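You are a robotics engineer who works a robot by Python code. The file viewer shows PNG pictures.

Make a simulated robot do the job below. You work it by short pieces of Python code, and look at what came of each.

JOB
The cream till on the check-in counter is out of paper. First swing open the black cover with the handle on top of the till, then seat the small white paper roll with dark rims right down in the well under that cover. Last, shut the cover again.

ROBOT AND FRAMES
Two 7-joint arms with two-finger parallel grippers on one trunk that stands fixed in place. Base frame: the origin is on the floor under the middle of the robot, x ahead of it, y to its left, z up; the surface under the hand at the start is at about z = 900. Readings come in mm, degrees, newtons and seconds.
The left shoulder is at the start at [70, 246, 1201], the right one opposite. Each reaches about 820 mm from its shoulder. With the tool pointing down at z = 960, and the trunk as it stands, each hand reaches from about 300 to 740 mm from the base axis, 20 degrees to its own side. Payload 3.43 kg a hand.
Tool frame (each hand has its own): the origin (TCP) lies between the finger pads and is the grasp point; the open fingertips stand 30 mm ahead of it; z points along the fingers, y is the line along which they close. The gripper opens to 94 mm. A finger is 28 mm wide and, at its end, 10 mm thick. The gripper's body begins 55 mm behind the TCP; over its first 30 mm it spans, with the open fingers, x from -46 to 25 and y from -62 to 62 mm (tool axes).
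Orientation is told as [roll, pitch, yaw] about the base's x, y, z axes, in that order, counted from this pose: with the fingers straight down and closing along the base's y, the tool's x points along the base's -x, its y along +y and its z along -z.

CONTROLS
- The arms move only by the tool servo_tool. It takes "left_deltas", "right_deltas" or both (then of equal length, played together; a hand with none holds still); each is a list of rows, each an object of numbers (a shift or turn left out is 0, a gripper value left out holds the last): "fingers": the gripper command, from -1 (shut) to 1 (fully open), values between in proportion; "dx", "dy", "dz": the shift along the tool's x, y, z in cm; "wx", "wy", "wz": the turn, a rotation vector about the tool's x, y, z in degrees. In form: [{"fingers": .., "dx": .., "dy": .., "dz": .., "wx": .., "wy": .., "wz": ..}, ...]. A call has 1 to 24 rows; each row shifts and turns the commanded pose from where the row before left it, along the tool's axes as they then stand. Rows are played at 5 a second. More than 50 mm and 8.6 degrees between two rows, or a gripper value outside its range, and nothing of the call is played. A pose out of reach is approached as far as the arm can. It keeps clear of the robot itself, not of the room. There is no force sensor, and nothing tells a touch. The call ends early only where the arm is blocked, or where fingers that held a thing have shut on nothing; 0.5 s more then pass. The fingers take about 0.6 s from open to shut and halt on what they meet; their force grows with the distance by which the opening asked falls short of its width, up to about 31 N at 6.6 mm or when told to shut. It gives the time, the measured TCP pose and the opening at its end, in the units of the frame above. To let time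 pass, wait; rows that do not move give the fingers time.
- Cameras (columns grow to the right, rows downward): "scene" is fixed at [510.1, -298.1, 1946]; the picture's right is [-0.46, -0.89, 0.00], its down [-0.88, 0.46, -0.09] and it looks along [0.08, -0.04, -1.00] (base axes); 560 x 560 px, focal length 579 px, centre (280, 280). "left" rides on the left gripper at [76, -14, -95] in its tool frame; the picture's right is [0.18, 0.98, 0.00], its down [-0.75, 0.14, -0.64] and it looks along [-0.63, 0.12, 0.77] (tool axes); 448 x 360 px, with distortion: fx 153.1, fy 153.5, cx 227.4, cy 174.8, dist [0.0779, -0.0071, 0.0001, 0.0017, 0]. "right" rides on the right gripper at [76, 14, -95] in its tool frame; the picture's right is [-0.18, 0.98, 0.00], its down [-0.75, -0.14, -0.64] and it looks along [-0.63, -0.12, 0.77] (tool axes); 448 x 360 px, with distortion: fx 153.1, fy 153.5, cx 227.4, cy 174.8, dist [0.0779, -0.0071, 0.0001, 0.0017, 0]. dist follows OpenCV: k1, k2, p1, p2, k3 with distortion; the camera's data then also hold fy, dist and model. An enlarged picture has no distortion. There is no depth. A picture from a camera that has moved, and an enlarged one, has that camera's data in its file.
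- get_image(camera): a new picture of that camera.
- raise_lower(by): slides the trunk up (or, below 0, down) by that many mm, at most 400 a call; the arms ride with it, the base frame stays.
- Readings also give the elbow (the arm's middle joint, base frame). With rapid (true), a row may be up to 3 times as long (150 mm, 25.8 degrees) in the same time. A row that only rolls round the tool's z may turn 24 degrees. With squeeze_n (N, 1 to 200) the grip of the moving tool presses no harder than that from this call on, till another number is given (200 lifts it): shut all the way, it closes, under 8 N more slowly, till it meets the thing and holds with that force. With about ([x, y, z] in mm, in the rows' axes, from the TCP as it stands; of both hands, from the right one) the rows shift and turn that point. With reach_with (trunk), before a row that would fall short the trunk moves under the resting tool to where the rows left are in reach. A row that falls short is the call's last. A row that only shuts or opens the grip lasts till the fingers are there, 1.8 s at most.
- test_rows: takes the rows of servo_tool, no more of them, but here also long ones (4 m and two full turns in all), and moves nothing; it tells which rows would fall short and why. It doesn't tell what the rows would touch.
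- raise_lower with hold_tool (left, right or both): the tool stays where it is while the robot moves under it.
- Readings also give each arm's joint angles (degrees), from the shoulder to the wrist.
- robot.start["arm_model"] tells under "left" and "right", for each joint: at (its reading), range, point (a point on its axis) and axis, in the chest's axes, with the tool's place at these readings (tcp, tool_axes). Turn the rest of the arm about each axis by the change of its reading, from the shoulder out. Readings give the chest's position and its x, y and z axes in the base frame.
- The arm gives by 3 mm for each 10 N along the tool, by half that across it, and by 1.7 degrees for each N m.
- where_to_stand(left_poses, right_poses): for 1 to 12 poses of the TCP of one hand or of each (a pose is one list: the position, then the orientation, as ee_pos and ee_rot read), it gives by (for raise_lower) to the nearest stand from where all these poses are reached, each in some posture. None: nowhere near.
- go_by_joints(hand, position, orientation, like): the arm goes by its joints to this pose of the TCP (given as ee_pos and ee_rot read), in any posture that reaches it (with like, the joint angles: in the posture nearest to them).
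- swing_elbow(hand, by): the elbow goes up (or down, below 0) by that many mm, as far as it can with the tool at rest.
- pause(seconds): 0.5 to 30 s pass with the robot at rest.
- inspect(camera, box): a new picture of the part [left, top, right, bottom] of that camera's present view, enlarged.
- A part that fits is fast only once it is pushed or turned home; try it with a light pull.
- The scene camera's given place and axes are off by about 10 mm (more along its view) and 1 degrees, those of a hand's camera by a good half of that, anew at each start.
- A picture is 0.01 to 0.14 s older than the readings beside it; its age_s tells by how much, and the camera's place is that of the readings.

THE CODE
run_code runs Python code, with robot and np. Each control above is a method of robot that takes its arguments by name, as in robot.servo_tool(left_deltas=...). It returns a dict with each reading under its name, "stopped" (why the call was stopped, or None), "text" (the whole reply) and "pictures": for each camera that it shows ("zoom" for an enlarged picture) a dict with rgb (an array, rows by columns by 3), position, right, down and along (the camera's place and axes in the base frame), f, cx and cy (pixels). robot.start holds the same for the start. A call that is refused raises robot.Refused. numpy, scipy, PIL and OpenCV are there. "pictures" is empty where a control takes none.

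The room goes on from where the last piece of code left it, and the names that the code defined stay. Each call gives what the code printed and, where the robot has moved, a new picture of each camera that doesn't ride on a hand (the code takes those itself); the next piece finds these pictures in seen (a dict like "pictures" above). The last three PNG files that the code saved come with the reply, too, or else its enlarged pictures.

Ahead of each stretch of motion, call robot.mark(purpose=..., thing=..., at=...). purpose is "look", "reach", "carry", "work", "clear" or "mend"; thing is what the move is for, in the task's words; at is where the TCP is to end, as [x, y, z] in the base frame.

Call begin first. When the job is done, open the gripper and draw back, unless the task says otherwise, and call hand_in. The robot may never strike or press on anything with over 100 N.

Request:
begin()

```text
The code runs in /workdir/runs/start0.
time_s: 0.0
left_ee_pos: [459.1, -47.5, 1280.9]
left_ee_rot: [-0.1, 0.0, 0.0]
left_finger_gap: 94.2
left_joint angles: [146.3, -2.6, 57.6, 65.8, 10.2, -112.7, 89.0]
left_elbow: [241.5, 208.5, 1429.1]
right_ee_pos: [338.2, -439.6, 1384.4]
right_ee_rot: [0.1, -0.1, 0.1]
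right_finger_gap: 94.3
right_joint angles: [166.6, -18.0, -61.1, 85.4, 154.5, 129.3, 77.7]
right_elbow: [147.3, -180.3, 1474.9]
trunk travel left (down, up): [-781.0, 59.0]
chest position: [-1.1, -0.4, 1199.9]
chest axes: [[1.0, 0.0, -0.0001], [0.0, 1.0, 0.0001], [0.0001, -0.0001, 1.0]]
at 0 s; pictures: scene
```

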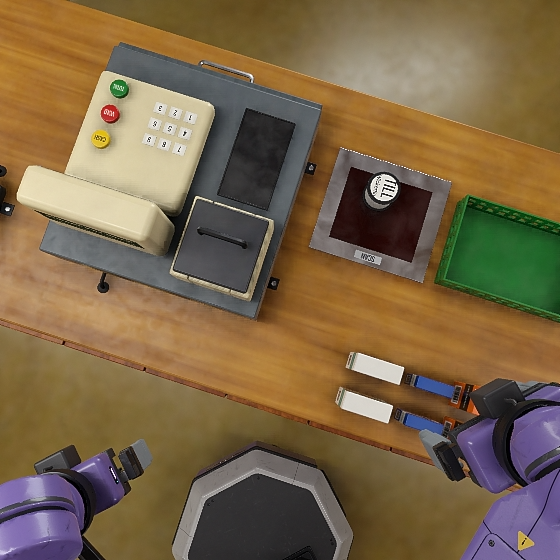

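```python
import json
from PIL import Image
s=robot.start
print(s.keys())
for k,v in s.items():
    if k not in('pictures','text'): print(k,v)
p=s['pictures']['scene']
print({k:v for k,v in p.items() if k!='rgb'})
r=robot.inspect(camera='scene',box=[150,175,300,325]); z1=r['pictures']['zoom']; Image.fromarray(z1['rgb']).save('z1.png')
print({k:v for k,v in z1.items() if k!='rgb'}, z1['rgb'].shape)
r=robot.inspect(camera='scene',box=[335,145,435,245]); z2=r['pictures']['zoom']; Image.fromarray(z2['rgb']).save('z2.png')
r=robot.get_image(camera='left'); L0=r['pictures']['left']
r=robot.get_image(camera='right'); R0=r['pictures']['right']
print({k:v for k,v in L0.items() if k!='rgb'})
print({k:v for k,v in R0.items() if k!='rgb'})
Image.fromarray(np.hstack([L0['rgb'],R0['rgb']])).resize((1792,720),Image.LANCZOS).save('lr.png')
```

```text
dict_keys(['stopped', 'text', 'time_s', 'left_ee_pos', 'left_ee_rot', 'left_finger_gap', 'left_joint angles', 'left_elbow', 'right_ee_pos', 'right_ee_rot', 'right_finger_gap', 'right_joint angles', 'right_elbow', 'trunk travel left (down, up)', 'chest position', 'chest axes', 'pictures', 'arm_model'])
stopped None
time_s 0.0
left_ee_pos [459.1, -47.5, 1280.9]
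left_ee_rot [-0.1, 0.0, 0.0]
left_finger_gap 94.2
left_joint angles [146.3, -2.6, 57.6, 65.8, 10.2, -112.7, 89.0]
left_elbow [241.5, 208.5, 1429.1]
right_ee_pos [338.2, -439.6, 1384.4]
right_ee_rot [0.1, -0.1, 0.1]
right_finger_gap 94.3
right_joint angles [166.6, -18.0, -61.1, 85.4, 154.5, 129.3, 77.7]
right_elbow [147.3, -180.3, 1474.9]
trunk travel left (down, up) [-781.0, 59.0]
chest position [-1.1, -0.4, 1199.9]
chest axes [[1.0, 0.0, -0.0001], [0.0, 1.0, 0.0001], [0.0001, -0.0001, 1.0]]
arm_model {'left': {'at': [146.29, -2.6, 57.59, 65.84, 10.24, -112.68, 88.99], 'range': [[-66.0, 170.0], [-23.0, 147.0], [-147.0, 147.0], [2.0, 144.0], [-164.0, 164.0], [-164.0, 164.0], [-172.0, 172.0]], 'point': [[69.9, 177.2, 0.1], [69.9, 246.4, 0.0], [118.0, 242.5, 72.2], [243.0, 208.3, 230.9], [318.6, 133.0, 261.7], [458.3, -46.3, 270.7], [458.3, -46.3, 215.7]], 'axis': [[0.0, -1.0, 0.0001], [-0.8319, 0.0001, 0.5549], [-0.5543, 0.0453, -0.8311], [0.7159, 0.5353, -0.4483], [-0.6143, 0.7881, -0.0398], [-0.8661, -0.0152, 0.4996], [-0.0007, 0.0005, 1.0]], 'slides': [False, False, False, False, False, False, False], 'tcp': [458.4, -46.4, 80.7], 'tool_axes': [[-1.0, -0.0002, -0.0007], [-0.0002, 1.0, -0.0005], [0.0007, -0.0005, -1.0]]}, 'right': {'at': [166.57, -17.96, -61.14, 85.36, 154.52, 129.27, 77.74], 'range': [[-66.0, 170.0], [-23.0, 147.0], [-147.0, 147.0], [2.0, 144.0], [-164.0, 164.0], [-164.0, 164.0], [-172.0, 172.0]], 'point': [[69.9, -176.9, 0.1], [69.9, -246.1, 0.1], [89.0, -219.3, 80.5], [149.6, -181.5, 272.5], [213.5, -256.6, 323.6], [338.2, -439.8, 374.7], [338.3, -439.8, 319.7]], 'axis': [[0.0, -1.0, 0.0001], [0.9727, 0.0, -0.2321], [0.2208, 0.3084, 0.9253], [0.8174, 0.459, -0.3481], [0.5482, -0.8055, 0.225], [0.8472, -0.1836, -0.4985], [0.0021, 0.0007, -1.0]], 'slides':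 [False, False, False, False, False, False, False], 'tcp': [338.6, -439.7, 184.7], 'tool_axes': [[-1.0, 0.0002, -0.0021], [0.0002, 1.0, 0.0007], [0.0021, 0.0007, -1.0]]}}
{'position': array([ 510.1, -298.1, 1946. ]), 'right': array([-0.4619, -0.8869,  0.    ]), 'down': array([-0.8832,  0.46  , -0.0912]), 'along': array([ 0.0809, -0.0421, -0.9958]), 'f': 579.1, 'cx': 280.0, 'cy': 280.0, 'age_s': 0.086}
{'position': array([ 510.1, -298.1, 1946. ]), 'right': array([-0.4619, -0.8869,  0.    ]), 'down': array([-0.8832,  0.46  , -0.0912]), 'along': array([ 0.0809, -0.0421, -0.9958]), 'f': 2162.2, 'cx': 485.3, 'cy': 392.0, 'age_s': 0.086} (560, 560, 3)
{'position': array([ 383.2,  -60.4, 1376.1]), 'right': array([-0.1844,  0.9829, -0.001 ]), 'down': array([0.7537, 0.1421, 0.6416]), 'along': array([ 0.6307,  0.1176, -0.7671]), 'f': 153.1, 'cx': 227.4, 'cy': 174.8, 'fy': 153.5, 'dist': array([ 0.0779, -0.0071,  0.0001,  0.0017,  0.    ]), 'model': 'radial', 'age_s': 0.044}
{'position': array([ 263.3, -424.8, 1478.8]), 'right': array([0.1836, 0.983 , 0.0013]), 'down': array([ 0.7523, -0.1414,  0.6435]), 'along': array([ 0.6327, -0.1171, -0.7655]), 'f': 153.1, 'cx': 227.4, 'cy': 174.8, 'fy': 153.5, 'dist': array([ 0.0779, -0.0071,  0.0001,  0.0017,  0.    ]), 'model': 'radial', 'age_s': 0.021}
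at 0 s; pictures: z1.png, z2.png, lr.png
```

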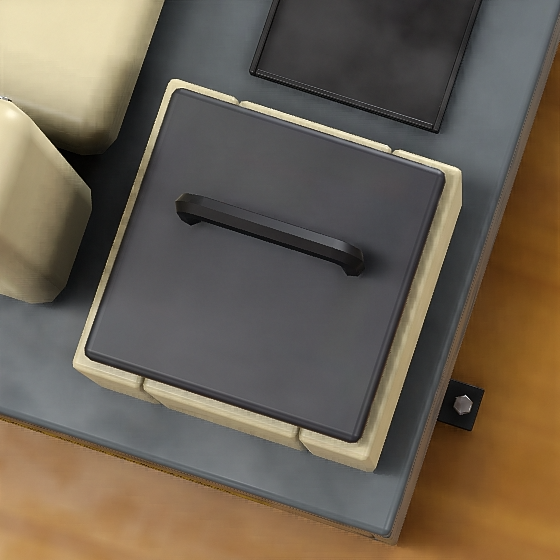

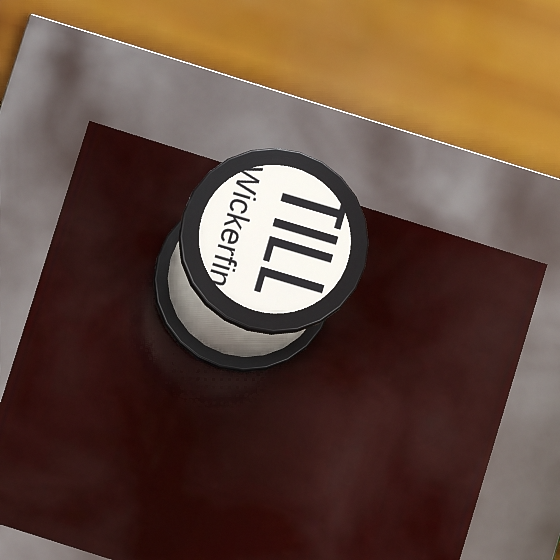

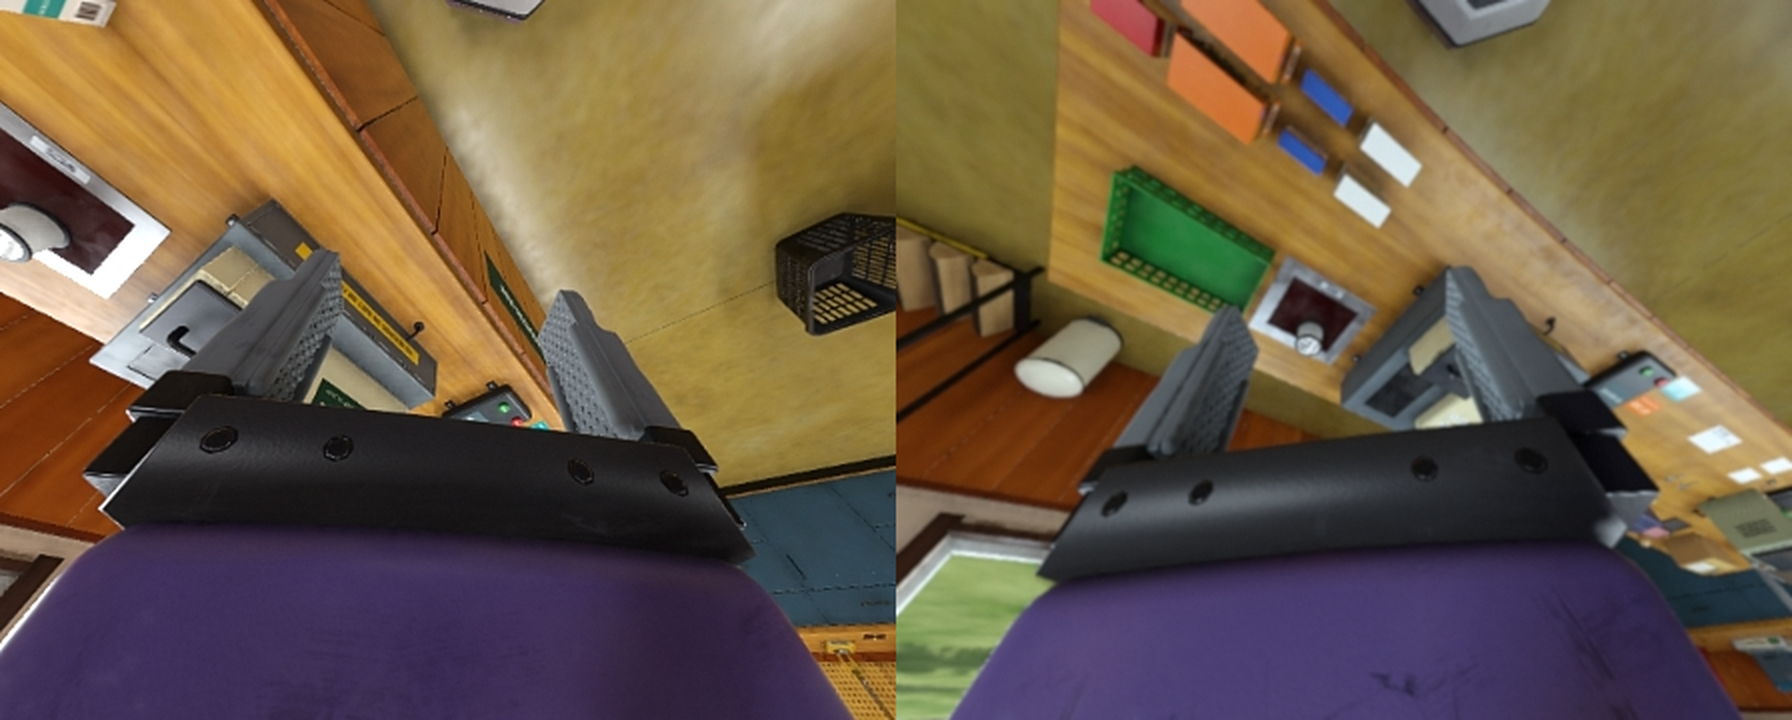

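```python
import cv2
def ray(p,u,v):
    if 'dist' in p:
        K=np.array([[p['f'],0,p['cx']],[0,p['fy'],p['cy']],[0,0,1]])
        x,y=cv2.undistortPoints(np.array([[[u,v]]],float),K,np.array(p['dist']))[0,0]
    else:
        x=(u-p['cx'])/p['f']; y=(v-p['cy'])/p['f']
    d=np.array(p['along'])+x*np.array(p['right'])+y*np.array(p['down'])
    return np.array(p['position'],float),d/np.linalg.norm(d)
def onz(p,u,v,z):
    o,d=ray(p,u,v); return o+d*(z-o[2])/d[2]
def tri(*obs):
    A=np.zeros((3,3));b=np.zeros(3);rs=[]
    for p,u,v in obs:
        o,d=ray(p,u,v);M=np.eye(3)-np.outer(d,d);A+=M;b+=M@o;rs.append((o,d))
    X=np.linalg.solve(A,b)
    return X.round(1),[round(float(np.linalg.norm(np.cross(X-o,d))),1) for o,d in rs]
def proj(p,X):
    X=np.array(X,float)-p['position']
    c=np.array([X@p['right'],X@p['down'],X@p['along']])
    if 'dist' in p:
        K=np.array([[p['f'],0,p['cx']],[0,p['fy'],p['cy']],[0,0,1]])
        return cv2.projectPoints(c.reshape(1,1,3),np.zeros(3),np.zeros(3),K,np.array(p['dist']))[0].ravel()
    return np.array([p['cx']+p['f']*c[0]/c[2],p['cy']+p['f']*c[1]/c[2]])
def zoom(cam,box,name,sc=1):
    z=robot.inspect(camera=cam,box=[int(b) for b in box])['pictures']['zoom']
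    im=Image.fromarray(z['rgb'])
    if sc!=1: im=im.resize((int(im.width*sc),int(im.height*sc)),Image.LANCZOS)
    im.save(name); print(name,z['rgb'].shape,z['f'],z['cx'],z['cy']); return z
S0=robot.start['pictures']['scene']
zl1=zoom('left',[40,90,170,210],'zl1.png',2)
zr1=zoom('right',[175,115,325,230],'zr1.png',2)
zl2=zoom('left',[0,60,90,150],'zl2.png',2)
```

```text
zl1.png (358, 448, 3) 469.9 575.2 252.1
zr1.png (358, 448, 3) 467.7 158.8 185.8
zl2.png (358, 448, 3) 654.1 912.2 453.4
at 0 s; pictures: zl1.png, zr1.png, zl2.png
```

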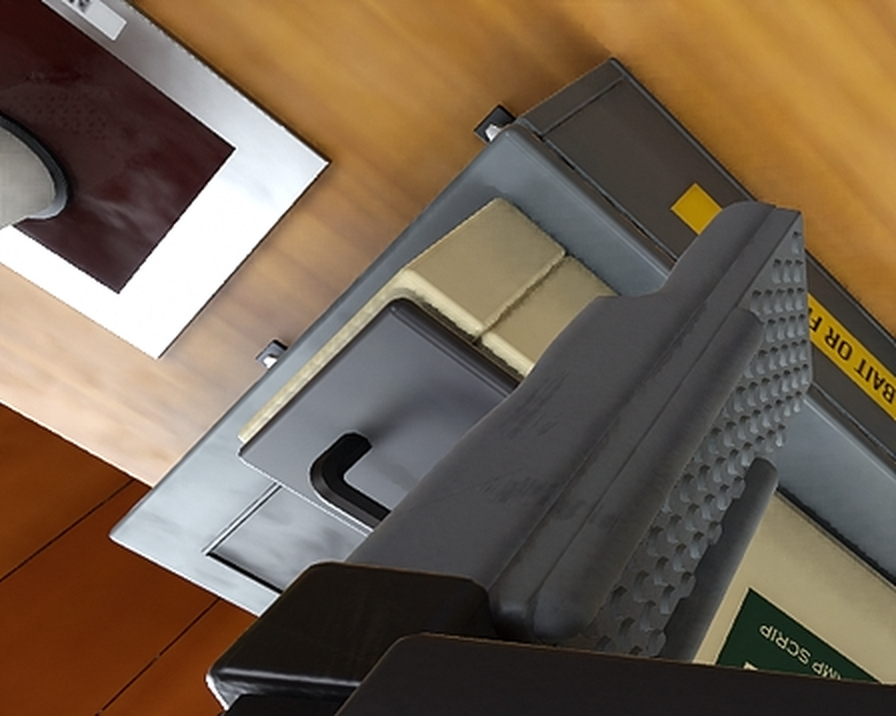

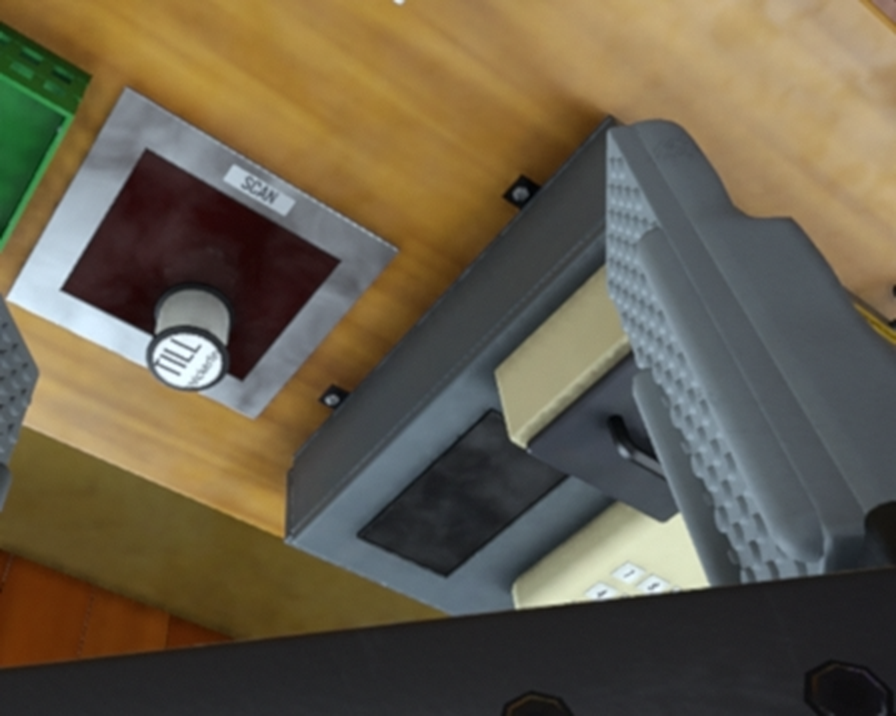

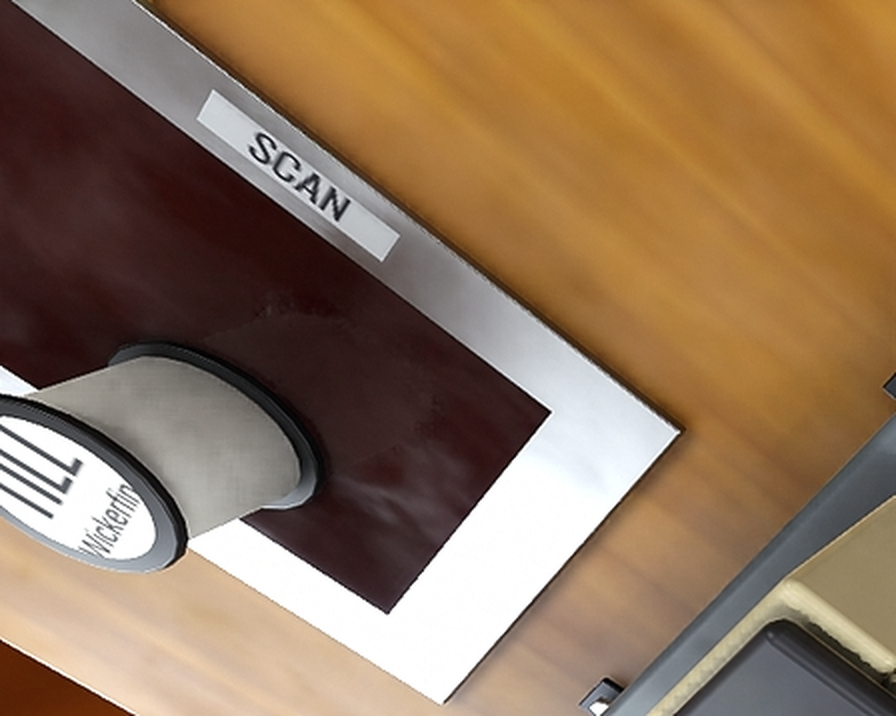

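```python
zs3=zoom('scene',[295,135,465,305],'zs3.png',2)
zs4=zoom('scene',[160,185,285,310],'zs4.png',2)
zs5=zoom('scene',[0,20,330,350],'zs5.png',2)
```

```text
zs3.png (560, 560, 3) 1907.8 -49.4 477.6
zs4.png (560, 560, 3) 2594.6 537.6 425.6
zs5.png (560, 560, 3) 982.8 475.2 441.2
at 0 s; pictures: zs3.png, zs4.png, zs5.png
```

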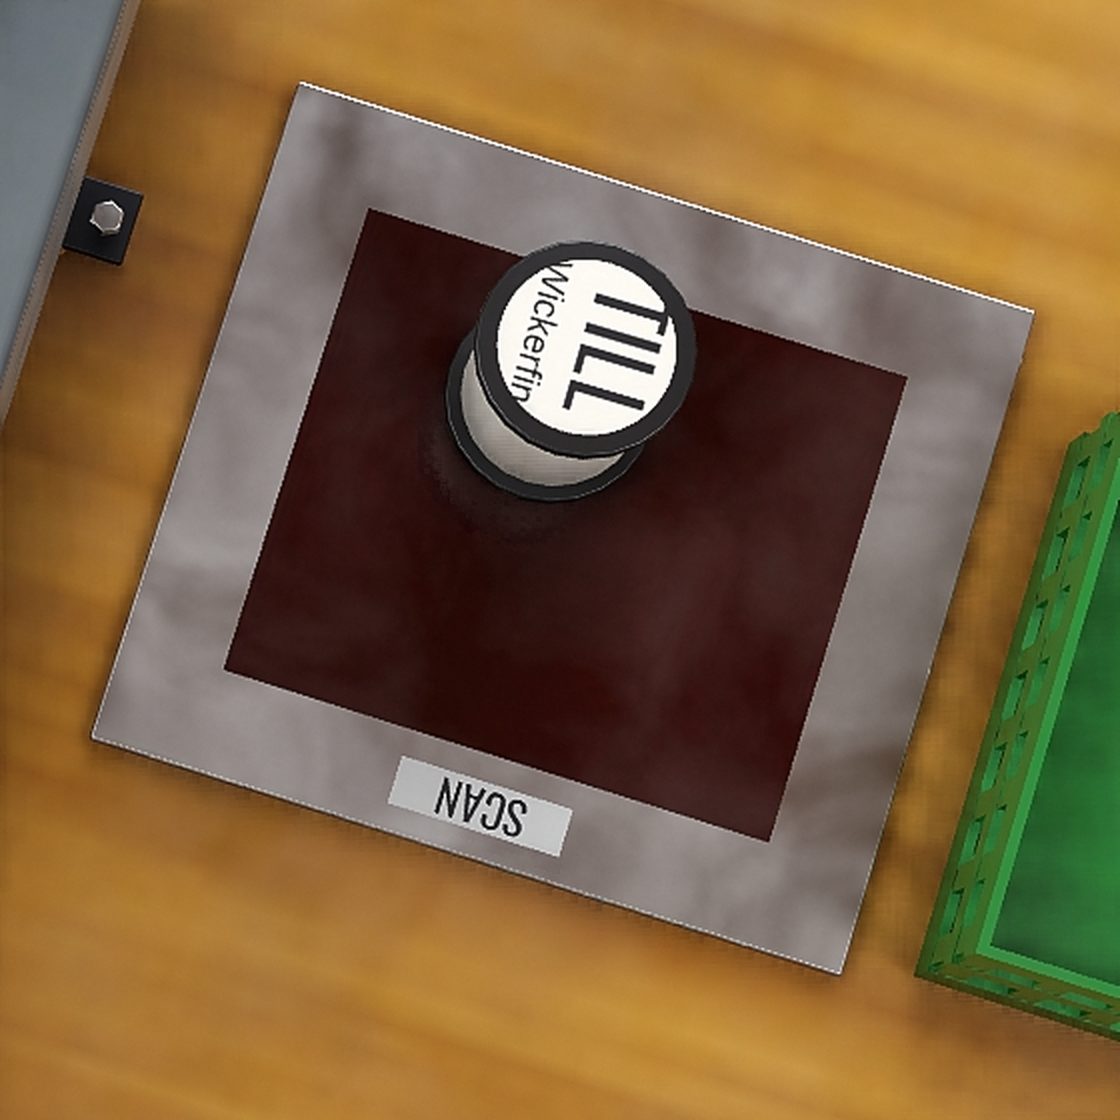

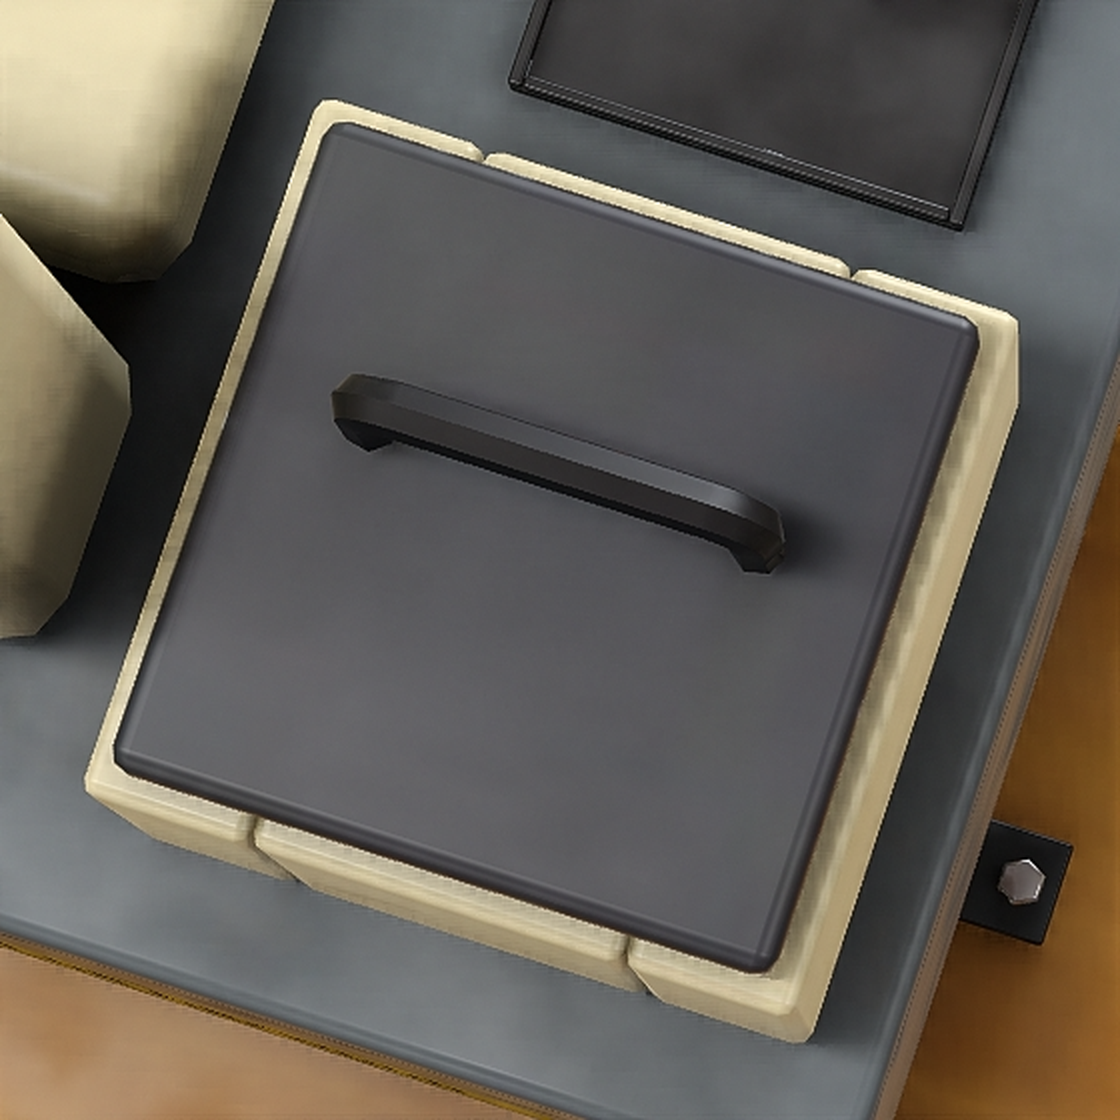

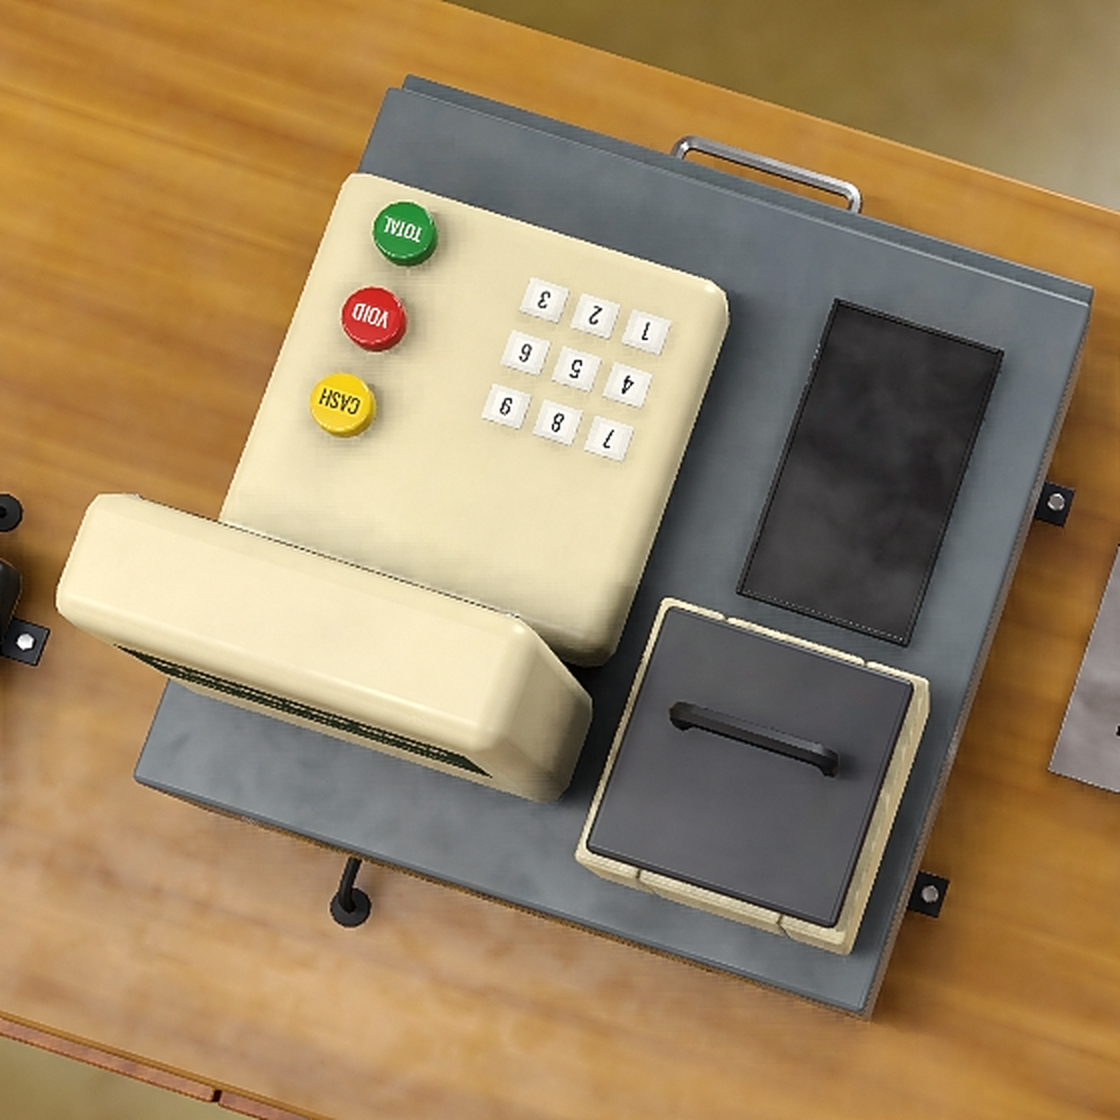

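```python
def h(p,u,v,sc=2): return (p,(u+0.5)/sc-0.5,(v+0.5)/sc-0.5)
feat={
'scan_nl':[h(zs3,92,737),h(zl1,331,162),h(zr1,398,250)],
'scan_fl':[h(zs3,300,83),h(zl1,160,358),h(zr1,254,419)],
'scan_nr':[h(zs3,840,973),h(zr1,127,88)],
'scan_fr':[h(zs3,1034,312),h(zr1,8,299)],
'win_nl':[h(zs3,225,669),h(zl1,236,149),h(zr1,341,262)],
'win_fl':[h(zs3,369,208),h(zl1,119,294),h(zr1,243,381)],
'win_nr':[h(zs3,769,842),h(zr1,147,148)],
'win_fr':[h(zs3,907,377),h(zr1,61,289)],
'bolt_n':[h(zs4,1021,881),h(zl1,493,130),h(zr1,521,194)],
'bolt_f':[h(zs3,106,217),h(zl1,271,359),h(zr1,333,400)],
'tray_fr':[h(zs5,1003,351),h(zl1,204,553),h(zr1,358,536)],
'tray_fl':[h(zs5,836,299),h(zr1,446,577)],
'tray_nr':[h(zs5,906,644),h(zr1,492,409)],
'base_fr':[h(zs5,1089,303),h(zl1,110,536),h(zr1,286,541)],
'cov_fr':[h(zs4,976,322),h(zl1,240,455),h(zr1,528,449)],
'cov_nr':[h(zs4,770,968),h(zl1,395,300)],
'cov_fl':[h(zs4,332,124),h(zr1,668,521)],
'roll_top':[h(zs3,587,347),h(zr1,188,359)],
'hfoot_r':[h(zs4,760,548),h(zl1,355,445),h(zr1,616,424)],
'key7':[h(zs5,608,439),h(zr1,628,574)],
}
for k,o in feat.items(): print(k,tri(*o))
```

```text
scan_nl (array([ 623.7, -425.1,  915.7]), [9.8, 2.4, 10.0])
scan_fl (array([ 758.9, -559.9,  919.4]), [9.0, 2.6, 11.0])
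scan_nr (array([ 472. , -571.3,  930.9]), [9.9, 9.9])
scan_fr (array([ 603.7, -701.3,  937.6]), [9.0, 9.0])
win_nl (array([ 623.3, -465.5,  919.7]), [9.8, 2.4, 10.6])
win_fl (array([ 717.9, -559.7,  920.9]), [8.9, 2.0, 10.0])
win_nr (array([ 511.8, -571.1,  931.8]), [9.8, 9.8])
win_fr (array([ 604.8, -663.7,  933.2]), [8.8, 8.8])
bolt_n (array([ 592.8, -339.2,  919.3]), [10.0, 4.5, 8.9])
bolt_f (array([ 747.9, -494.4,  922.3]), [9.2, 3.8, 9.9])
tray_fr (array([ 806. , -487.7, 1015.8]), [7.4, 1.7, 8.3])
tray_fl (array([ 865.6, -427.2, 1019.7]), [7.8, 7.8])
tray_nr (array([ 700.5, -379.4, 1011.7]), [7.7, 7.7])
base_fr (array([ 810.8, -541.2, 1007.6]), [10.2, 1.6, 11.3])
cov_fr (array([ 667.4, -368.1, 1083.9]), [7.1, 2.7, 6.5])
cov_nr (array([ 582.9, -282.9, 1087. ]), [4.0, 4.0])
cov_fl (array([ 749. , -284.8, 1085.3]), [4.9, 4.9])
roll_top (array([ 646.5, -577.8,  979.7]), [8.8, 8.8])
hfoot_r (array([ 650. , -318.4, 1088.9]), [7.3, 3.0, 7.3])
key7 (array([ 842.8, -297. , 1052.8]), [7.2, 7.2])
at 0 s; pictures: none, as the robot has not moved
```

```python
from scipy.optimize import least_squares
from scipy.spatial.transform import Rotation as Rot
for p in (zs3,zs4,zs5,S0,z1,z2): p['cam']='scene'
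for p in (zl1,zl2,L0): p['cam']='left'
for p in (zr1,R0): p['cam']='right'
_zoom=zoom
def zoom(cam,box,name,sc=2):
    z=_zoom(cam,box,name,sc); z['cam']=cam; return z
zl3=zoom('left',[120,100,330,230],'zl3.png',2)
zr3=zoom('right',[120,100,330,230],'zr3.png',2)
zr4=zoom('right',[70,0,280,160],'zr4.png',2)
```

```text
zl3.png (358, 448, 3) 337.4 229.4 199.8
zr3.png (358, 448, 3) 337.4 229.4 199.8
zr4.png (358, 448, 3) 342.6 331.5 374.9
at 0 s; pictures: zl3.png, zr3.png, zr4.png
```

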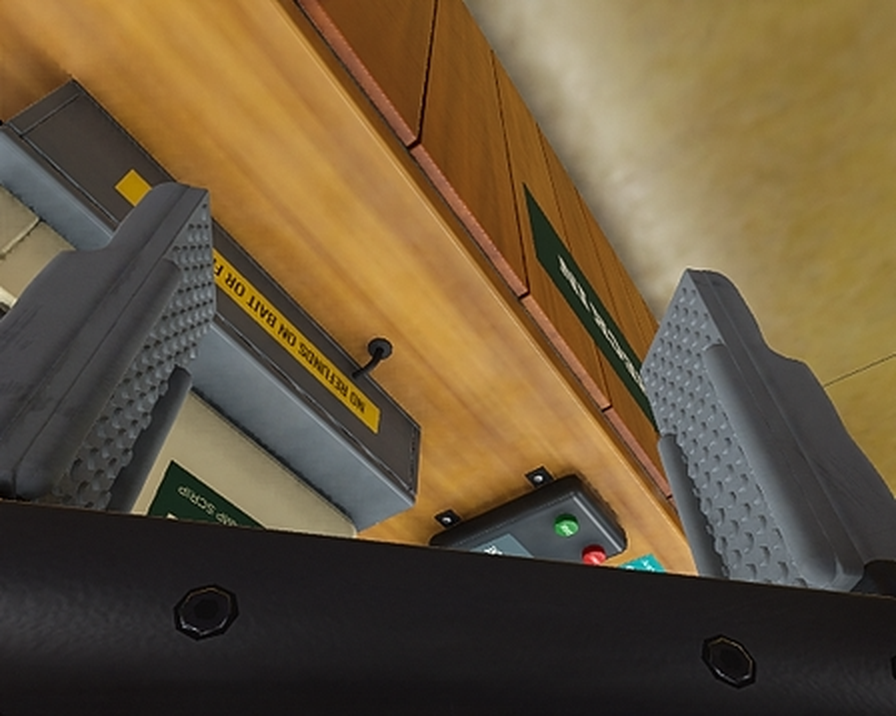

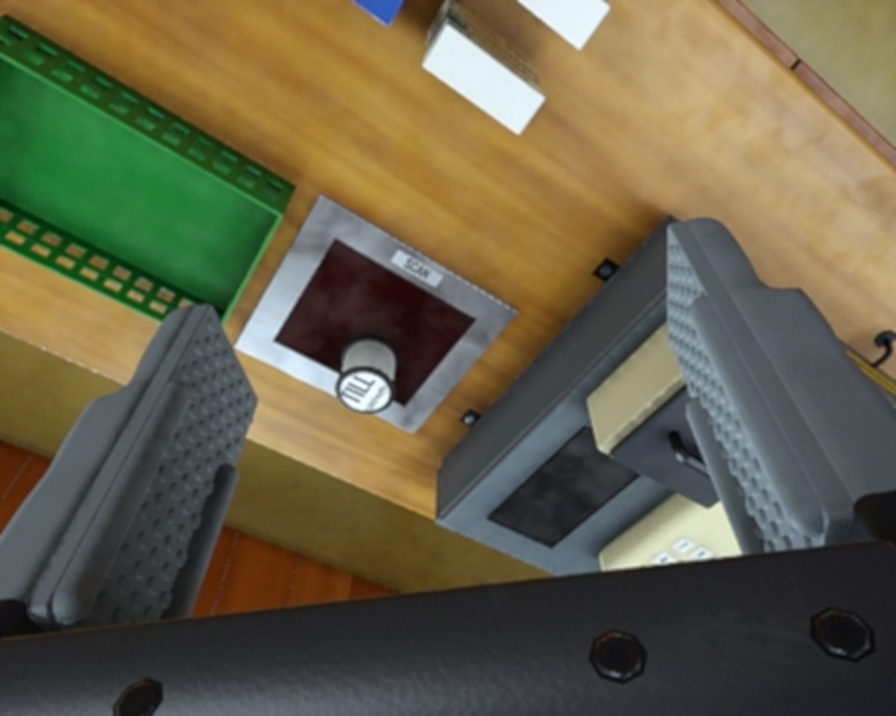

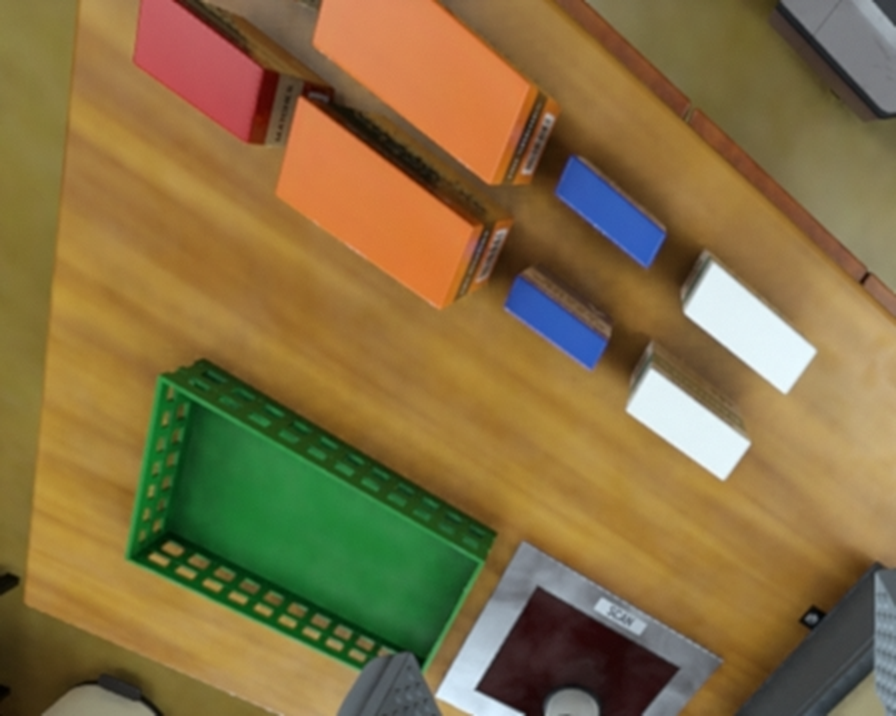

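```python
R0m=np.diag([-1.,1,-1])
def Rof(rpy): return Rot.from_euler('xyz',rpy,degrees=True).as_matrix()@R0m
def rpy_of(R): return Rot.from_matrix(R@R0m.T).as_euler('xyz',degrees=True)
st=robot.start
for hand,z in (('left',zl3),('right',zr3)):
    P=np.array(st[hand+'_ee_pos']);R=Rof(st[hand+'_ee_rot'])
    print(hand,'cam in tool',R.T@(z['position']-P), R.T@z['right'],R.T@z['down'],R.T@z['along'])
    for y in (-47,47):
        for x in (14,7,0,-7,-14):
            print(y,x,(proj(z,P+R@np.array([x,y,30]))*2).round())
zs6=zoom('scene',[320,330,490,500],'zs6.png',2)
zs7=zoom('scene',[20,400,190,560],'zs7.png',2)
```

```text
left cam in tool [ 75.9        -13.06613561 -95.17734027] [ 1.84400000e-01  9.82900248e-01 -7.15484774e-04] [-0.7537      0.14097998 -0.64184703] [-0.6307      0.11893866  0.76689358]
-47 14 [228. 201.]
-47 7 [229. 234.]
-47 0 [230. 265.]
-47 -7 [231. 294.]
-47 -14 [232. 321.]
47 14 [684. 280.]
47 7 [672. 308.]
47 0 [660. 334.]
47 -7 [648. 359.]
47 -14 [638. 382.]
right cam in tool [ 74.70918202  15.09566664 -94.50433308] [-1.85317365e-01  9.82678268e-01  7.38535547e-04] [-0.75317404 -0.14159175 -0.64243454] [-0.63115765 -0.11954188  0.76639527]
-47 14 [221. 278.]
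-47 7 [235. 306.]
-47 0 [247. 332.]
-47 -7 [259. 357.]
-47 -14 [270. 381.]
47 14 [681. 198.]
47 7 [680. 231.]
47 0 [679. 262.]
47 -7 [678. 291.]
47 -14 [678. 319.]
zs6.png (560, 560, 3) 1907.8 -131.8 -164.7
zs7.png (560, 560, 3) 1907.8 856.5 -362.4
at 0 s; pictures: zs6.png, zs7.png
```

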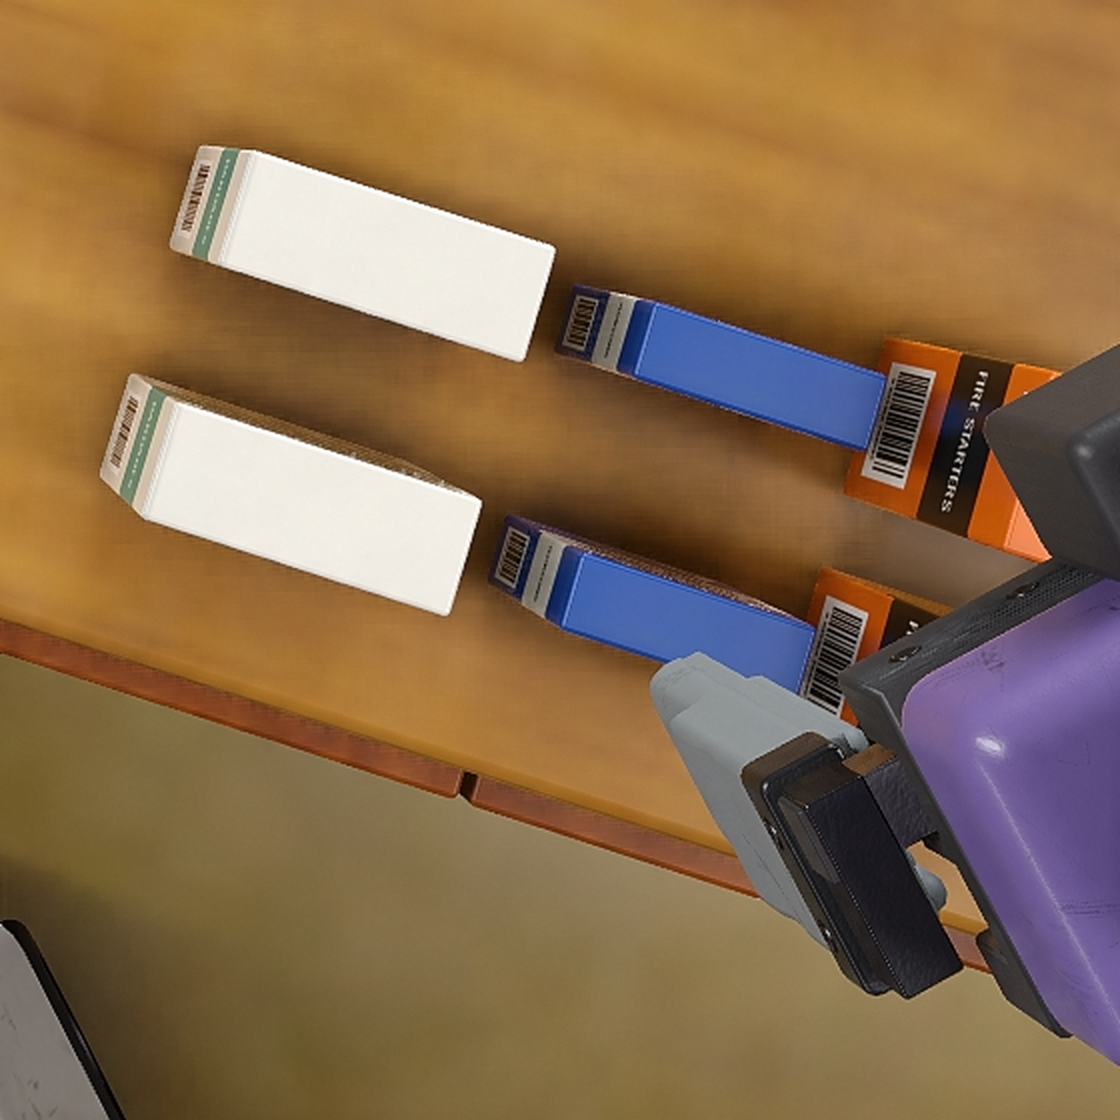

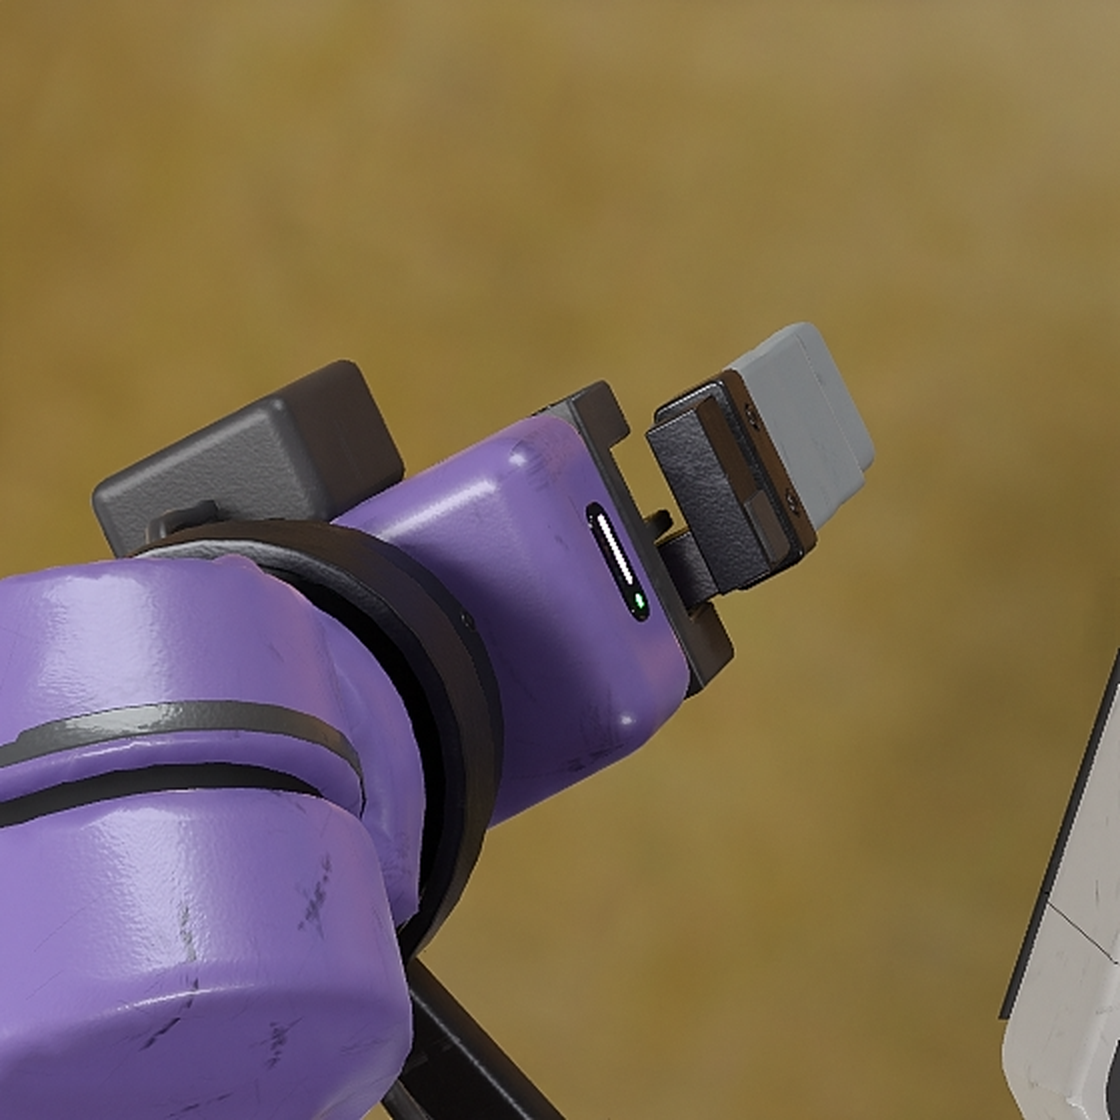

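```python
feat.update({
'wb1_fr':[h(zs6,556,247),h(zr4,626,409),h(zr3,422,65)],
'wb1_fl':[h(zs6,256,150),h(zr4,724,479),h(zr3,519,134)],
'wb1_nl':[h(zs6,220,262),h(zr4,751,441),h(zr3,545,97)],
'wb2_fr':[h(zs6,482,499),h(zr4,683,311)],
'wb2_fl':[h(zs6,180,400),h(zr4,787,393),h(zr3,580,49)],
'wb2_nl':[h(zs6,146,517),h(zr4,816,351),h(zr3,609,7)],
'grommet':[h(zs5,350,906),h(zl3,380,348),h(zr3,886,341)],
'base_nl':[h(zs5,134,778),h(zl3,416,502)],
})
CAMS=['scene','left','right']
cal={c:np.zeros(6) for c in CAMS}
def corr(p,c=None):
    c=cal[p['cam']] if c is None else c
    B=np.stack([p['right'],p['down'],p['along']],1)
    q=dict(p); q['position']=np.array(p['position'])+B@c[:3]
    B2=B@Rot.from_rotvec(np.radians(c[3:])).as_matrix()
    q['right'],q['down'],q['along']=B2.T
    return q
def toolpt(hand,r,x): return np.array(r[hand+'_ee_pos'])+Rof(r[hand+'_ee_rot'])@np.array(x,float)
known=[]
for z,hand,pts in ((zl3,'left',[((14,-47,30),(208,190)),((-14,-47,30),(215,320)),((14,47,30),(688,268)),((-14,47,30),(642,372))]),
                   (zr3,'right',[((14,-47,30),(213,305)),((-14,-47,30),(258,398)),((14,47,30),(668,224)),((-14,47,30),(667,335))])):
    for x,uv in pts: known.append((toolpt(hand,st,x),h(z,*uv),1.0))
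planes=[['scan_nl','scan_fl','scan_nr','scan_fr','win_nl','win_fl','win_nr','win_fr'],['bolt_n','bolt_f'],['tray_fr','tray_fl','tray_nr'],['cov_fr','cov_nr','cov_fl'],['base_fr','base_nl'],['wb1_fr','wb1_fl','wb1_nl','wb2_fr','wb2_fl','wb2_nl']]
sig={'cov_fr':1.5,'cov_nr':1.5,'cov_fl':2,'hfoot_r':2,'base_fr':2,'base_nl':2}
def bundle(verbose=True):
    names=list(feat)
    x0=np.concatenate([cal[c] for c in CAMS]+[tri(*feat[n])[0] for n in names])
    def res(x):
        cs={c:x[6*i:6*i+6] for i,c in enumerate(CAMS)}
        P={n:x[18+3*i:21+3*i] for i,n in enumerate(names)}
        r=[cs['scene']/np.array([7,7,12,.7,.7,.7]),cs['left']/np.array([4,4,6,.4,.4,.4]),cs['right']/np.array([4,4,6,.4,.4,.4])]
        cache={}
        def e(X,o):
            p,u,v=o
            if id(p) not in cache: cache[id(p)]=corr(p,cs[p['cam']])
            oo,d=ray(cache[id(p)],u,v); return np.cross(X-oo,d)
        for n in names:
            for o in feat[n]: r.append(e(P[n],o)/sig.get(n,0.9))
        for X,o,s_ in known: r.append(e(X,o)/s_)
        for g in planes:
            zz=np.array([P[n][2] for n in g]); r.append((zz-zz.mean())/0.5)
        return np.concatenate(r)
    sol=least_squares(res,x0,loss='soft_l1',f_scale=2)
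    x=sol.x
    cov=np.linalg.inv(sol.jac.T@sol.jac); sd=np.sqrt(np.diag(cov))
    for i,c in enumerate(CAMS): cal[c]=x[6*i:6*i+6]; print(c,cal[c].round(2))
    P={n:x[18+3*i:21+3*i] for i,n in enumerate(names)}
    print('cost',sol.cost,len(sol.fun))
    if verbose:
        for i,n in enumerate(names): print(n,P[n].round(1),sd[18+3*i:21+3*i].round(1),tri(*[(corr(p),u,v) for p,u,v in feat[n]])[1])
    return P
PT=bundle()
```

```text
scene [-0.71  5.68 -4.33  0.61  0.6  -0.51]
left [ 1.46  0.61  5.46 -0.2  -0.12  0.54]
right [ 1.96 -2.99  0.31  0.56  0.13  0.12]
cost 23.33306247728712 282
scan_nl [ 625.5 -428.6  904.3] [3.3 2.4 4.5] [0.7, 0.8, 0.6]
scan_fl [ 764.8 -567.   904.4] [4.5 3.5 4.6] [0.6, 0.5, 0.8]
scan_nr [ 473.3 -582.5  904.5] [2.6 3.  4.6] [0.1, 0.1]
scan_fr [ 612.7 -720.2  904.5] [3.6 4.4 4.6] [0.2, 0.2]
win_nl [ 626.5 -470.8  904.6] [3.4 2.6 4.5] [0.9, 0.7, 0.9]
win_fl [ 723.6 -567.3  904.5] [4.2 3.4 4.6] [0.1, 0.2, 0.3]
win_nr [ 514.7 -582.3  904.6] [2.8 3.1 4.6] [0.1, 0.1]
win_fr [ 612.2 -678.9  904.5] [3.5 4.  4.6] [0.5, 0.5]
bolt_n [ 593.9 -341.4  908.4] [3.  2.  4.4] [0.5, 0.4, 0.1]
bolt_f [ 752.8 -499.6  908.4] [4.3 3.1 4.5] [1.1, 1.5, 0.5]
tray_fr [ 811.5 -492.4 1003.7] [4.4 3.  3.9] [0.3, 0.6, 0.9]
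tray_fl [ 873.1 -430.4 1003.6] [4.9 2.8 4. ] [0.1, 0.1]
tray_nr [ 700.5 -382.1 1003.5] [3.5 2.1 4. ] [0.2, 0.2]
base_fr [ 816.8 -547.1  995.3] [4.9 3.8 4.5] [2.7, 0.8, 2.5]
cov_fr [ 668.7 -369.9 1076.1] [3. 2. 3.] [0.5, 0.2, 0.7]
cov_nr [ 586.2 -288.7 1076.1] [2.5 1.8 3. ] [0.4, 0.4]
cov_fl [ 749.5 -285.8 1076.2] [3.9 2.4 3. ] [1.6, 1.6]
roll_top [ 652.4 -587.1  958.9] [3.5 3.2 4.5] [0.1, 0.1]
hfoot_r [ 650.5 -319.5 1082.2] [3.1 2.  3.5] [0.7, 0.6, 0.7]
key7 [ 845.6 -297.8 1041.8] [4.7 2.2 4.3] [0.4, 0.4]
wb1_fr [ 366.9 -464.5  997.3] [1.9 1.8 3.8] [0.3, 0.2, 0.4]
wb1_fl [ 422.1 -408.4  997.3] [2.  1.6 3.8] [0.5, 0.5, 0.3]
wb1_nl [ 401.4 -387.8  997.3] [1.9 1.5 3.8] [0.5, 0.7, 0.3]
wb2_fr [ 320.9 -419.2  997.2] [1.8 1.7 3.8] [0.2, 0.2]
wb2_fl [ 376.4 -362.8  997.3] [1.8 1.5 3.8] [0.9, 0.8, 0.1]
wb2_nl [ 355.8 -343.1  997.4] [1.8 1.5 3.8] [0.3, 0.1, 0.3]
grommet [727.9 -63.6 907.2] [4.5 2.  5.6] [0.6, 0.7, 0.6]
base_nl [814.5 -16.8 995.3] [5.1 2.7 4.5] [0.2, 0.2]
at 0 s; pictures: none, as the robot has not moved
```

```python
def Z(p,u,v,z,sc=2):
    p,u,v=h(p,u,v,sc); return onz(corr(p),u,v,z)
def T(*obs): return tri(*[(corr(p),u,v) for p,u,v in obs])
a=Z(zs4,118,770,1076);b=Z(zs4,768,970,1076);c=Z(zs4,978,320,1076);d=Z(zs4,332,120,1076)
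print(a,b,c,d)
uu=(c-b)+(d-a); uu/=np.linalg.norm(uu); vv=(a-b)+(d-c); vv/=np.linalg.norm(vv)
print(np.degrees(np.arctan2(uu[1],uu[0])),np.degrees(np.arctan2(vv[1],vv[0])))
e=PT['bolt_f']-PT['bolt_n'];print(np.degrees(np.arctan2(e[1],e[0])))
yaw0=-44.8
U=np.array([np.cos(np.radians(yaw0)),np.sin(np.radians(yaw0)),0]);V=np.array([-U[1],U[0],0]);W=np.array([0,0,1.])
O=(a+b+c+d)/4;O[2]=0;print('O',O)
def tl(X): X=np.array(X)-O; return np.array([X@U,X@V,X[2]]).round(1)
def bs(u,v,z): return O+u*U+v*V+z*W
for n,X in zip('abcd',(a,b,c,d)): print(n,tl(X))
for n in PT: print(n,tl(PT[n]))
for z in (1095,1100,1105,1110): print('handle',z,tl(Z(zs4,400,408,z)),tl(Z(zs4,720,510,z)), (proj(corr(zl1),Z(zs4,720,510,z))*2).round(),(proj(corr(zr1),Z(zs4,720,510,z))*2).round())
print('housing',tl(Z(zs4,84,790,1068)),tl(Z(zs4,1018,318,1068)),tl(Z(zs4,810,1042,997)),tl(Z(zs4,322,98,1068)))
print('tower base',tl(Z(zs5,560,800,997)),tl(Z(zs5,592,705,997)))
for z in (1150,1170,1190,1210): print(z,tl(Z(zs5,480,748,z)),tl(Z(zs5,525,620,z)),tl(Z(zs5,57,610,z)))
print('roll',[tl(Z(zs3,u,v,960)) for u,v in ((477,347),(697,347),(587,240),(587,456))])
print('roll bottom',[tl(Z(zs3,u,v,907)) for u,v in ((446,397),(550,501),(550,397))])
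zl5=zoom('left',[60,135,120,185],'zl5.png',2)
zr5=zoom('right',[252,165,312,215],'zr5.png',2)
zr6=zoom('right',[180,145,235,190],'zr6.png',2)
```

```text
[ 666.10366411 -206.04288975 1076.        ] [ 585.87126753 -288.70355833 1076.        ] [ 669.15635237 -370.81279495 1076.        ] [ 750.36992167 -287.86117589 1076.        ]
-44.37365146943372 45.72983861426529
-44.875033283862585
O [ 667.87530142 -288.35510473    0.        ]
a [ -59.3   57.2 1076. ]
b [ -57.9  -58.  1076. ]
c [  59.   -57.6 1076. ]
d [  58.2   58.5 1076. ]
scan_nl [  68.8 -129.4  904.3]
scan_fl [ 265.1 -129.4  904.4]
scan_nr [  69.2 -345.8  904.5]
scan_fr [ 265.1 -345.2  904.5]
win_nl [  99.2 -158.5  904.6]
win_fl [ 236.1 -158.7  904.5]
win_nr [  98.5 -316.5  904.6]
win_fr [ 235.6 -316.4  904.5]
bolt_n [-15.1 -89.8 908.4]
bolt_f [209.2 -90.1 908.4]
tray_fr [ 245.7  -43.6 1003.7]
tray_fl [ 245.7   43.8 1003.6]
tray_nr [  89.2  -43.5 1003.5]
base_fr [288.  -78.6 995.3]
cov_fr [  58.1  -57.3 1076.1]
cov_nr [ -57.7  -57.8 1076.1]
cov_fl [  56.1   59.3 1076.2]
roll_top [ 199.5 -222.9  958.9]
hfoot_r [   9.6  -34.3 1082.2]
key7 [ 132.7  118.5 1041.8]
wb1_fr [ -89.5 -337.1  997.3]
wb1_fl [ -89.8 -258.4  997.3]
wb1_nl [-119.  -258.4  997.3]
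wb2_fr [-154.  -337.3  997.2]
wb2_fl [-154.4 -258.2  997.3]
wb2_nl [-182.9 -258.7  997.4]
grommet [-115.8  201.8  907.2]
base_nl [-87.3 295.9 995.3]
handle 1095 [  11.5   28.2 1095. ] [  11.5  -27.9 1095. ] [345. 478.] [627. 444.]
handle 1100 [  10.8   27.4 1100. ] [  10.8  -28.4 1100. ] [336. 485.] [630. 449.]
handle 1105 [  10.1   26.5 1105. ] [  10.1  -29.  1105. ] [326. 492.] [632. 455.]
handle 1110 [   9.4   25.6 1110. ] [   9.4  -29.5 1110. ] [317. 498.] [635. 460.]
housing [ -63.8   63.2 1068. ] [  63.   -63.5 1068. ] [-63.4 -64.  997. ] [  62.9   63.  1068. ]
tower base [-34.6  94.4 997. ] [ 14.8  94.7 997. ]
1150 [ -36.5   98.3 1150. ] [  19.8   98.2 1150. ] [ -35.4  283.  1150. ]
1170 [ -38.4   92.9 1170. ] [  16.6   92.8 1170. ] [ -37.3  272.9 1170. ]
1190 [ -40.2   87.4 1190. ] [  13.3   87.3 1190. ] [ -39.2  262.8 1190. ]
1210 [ -42.1   82.  1210. ] [  10.    81.9 1210. ] [ -41.1  252.8 1210. ]
roll [array([ 190.2, -195. ,  960. ]), array([ 208.2, -250.7,  960. ]), array([ 227.2, -214.5,  960. ]), array([ 171. , -231.3,  960. ])]
roll bottom [array([ 190. , -194.9,  907. ]), array([ 170.7, -231.1,  907. ]), array([ 199. , -222.6,  907. ])]
zl5.png (358, 448, 3) 1140.2 1193.7 285.0
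zr5.png (358, 448, 3) 1107.0 -162.7 70.5
zr6.png (358, 448, 3) 1223.7 381.7 237.0
at 0 s; pictures: zl5.png, zr5.png, zr6.png
```

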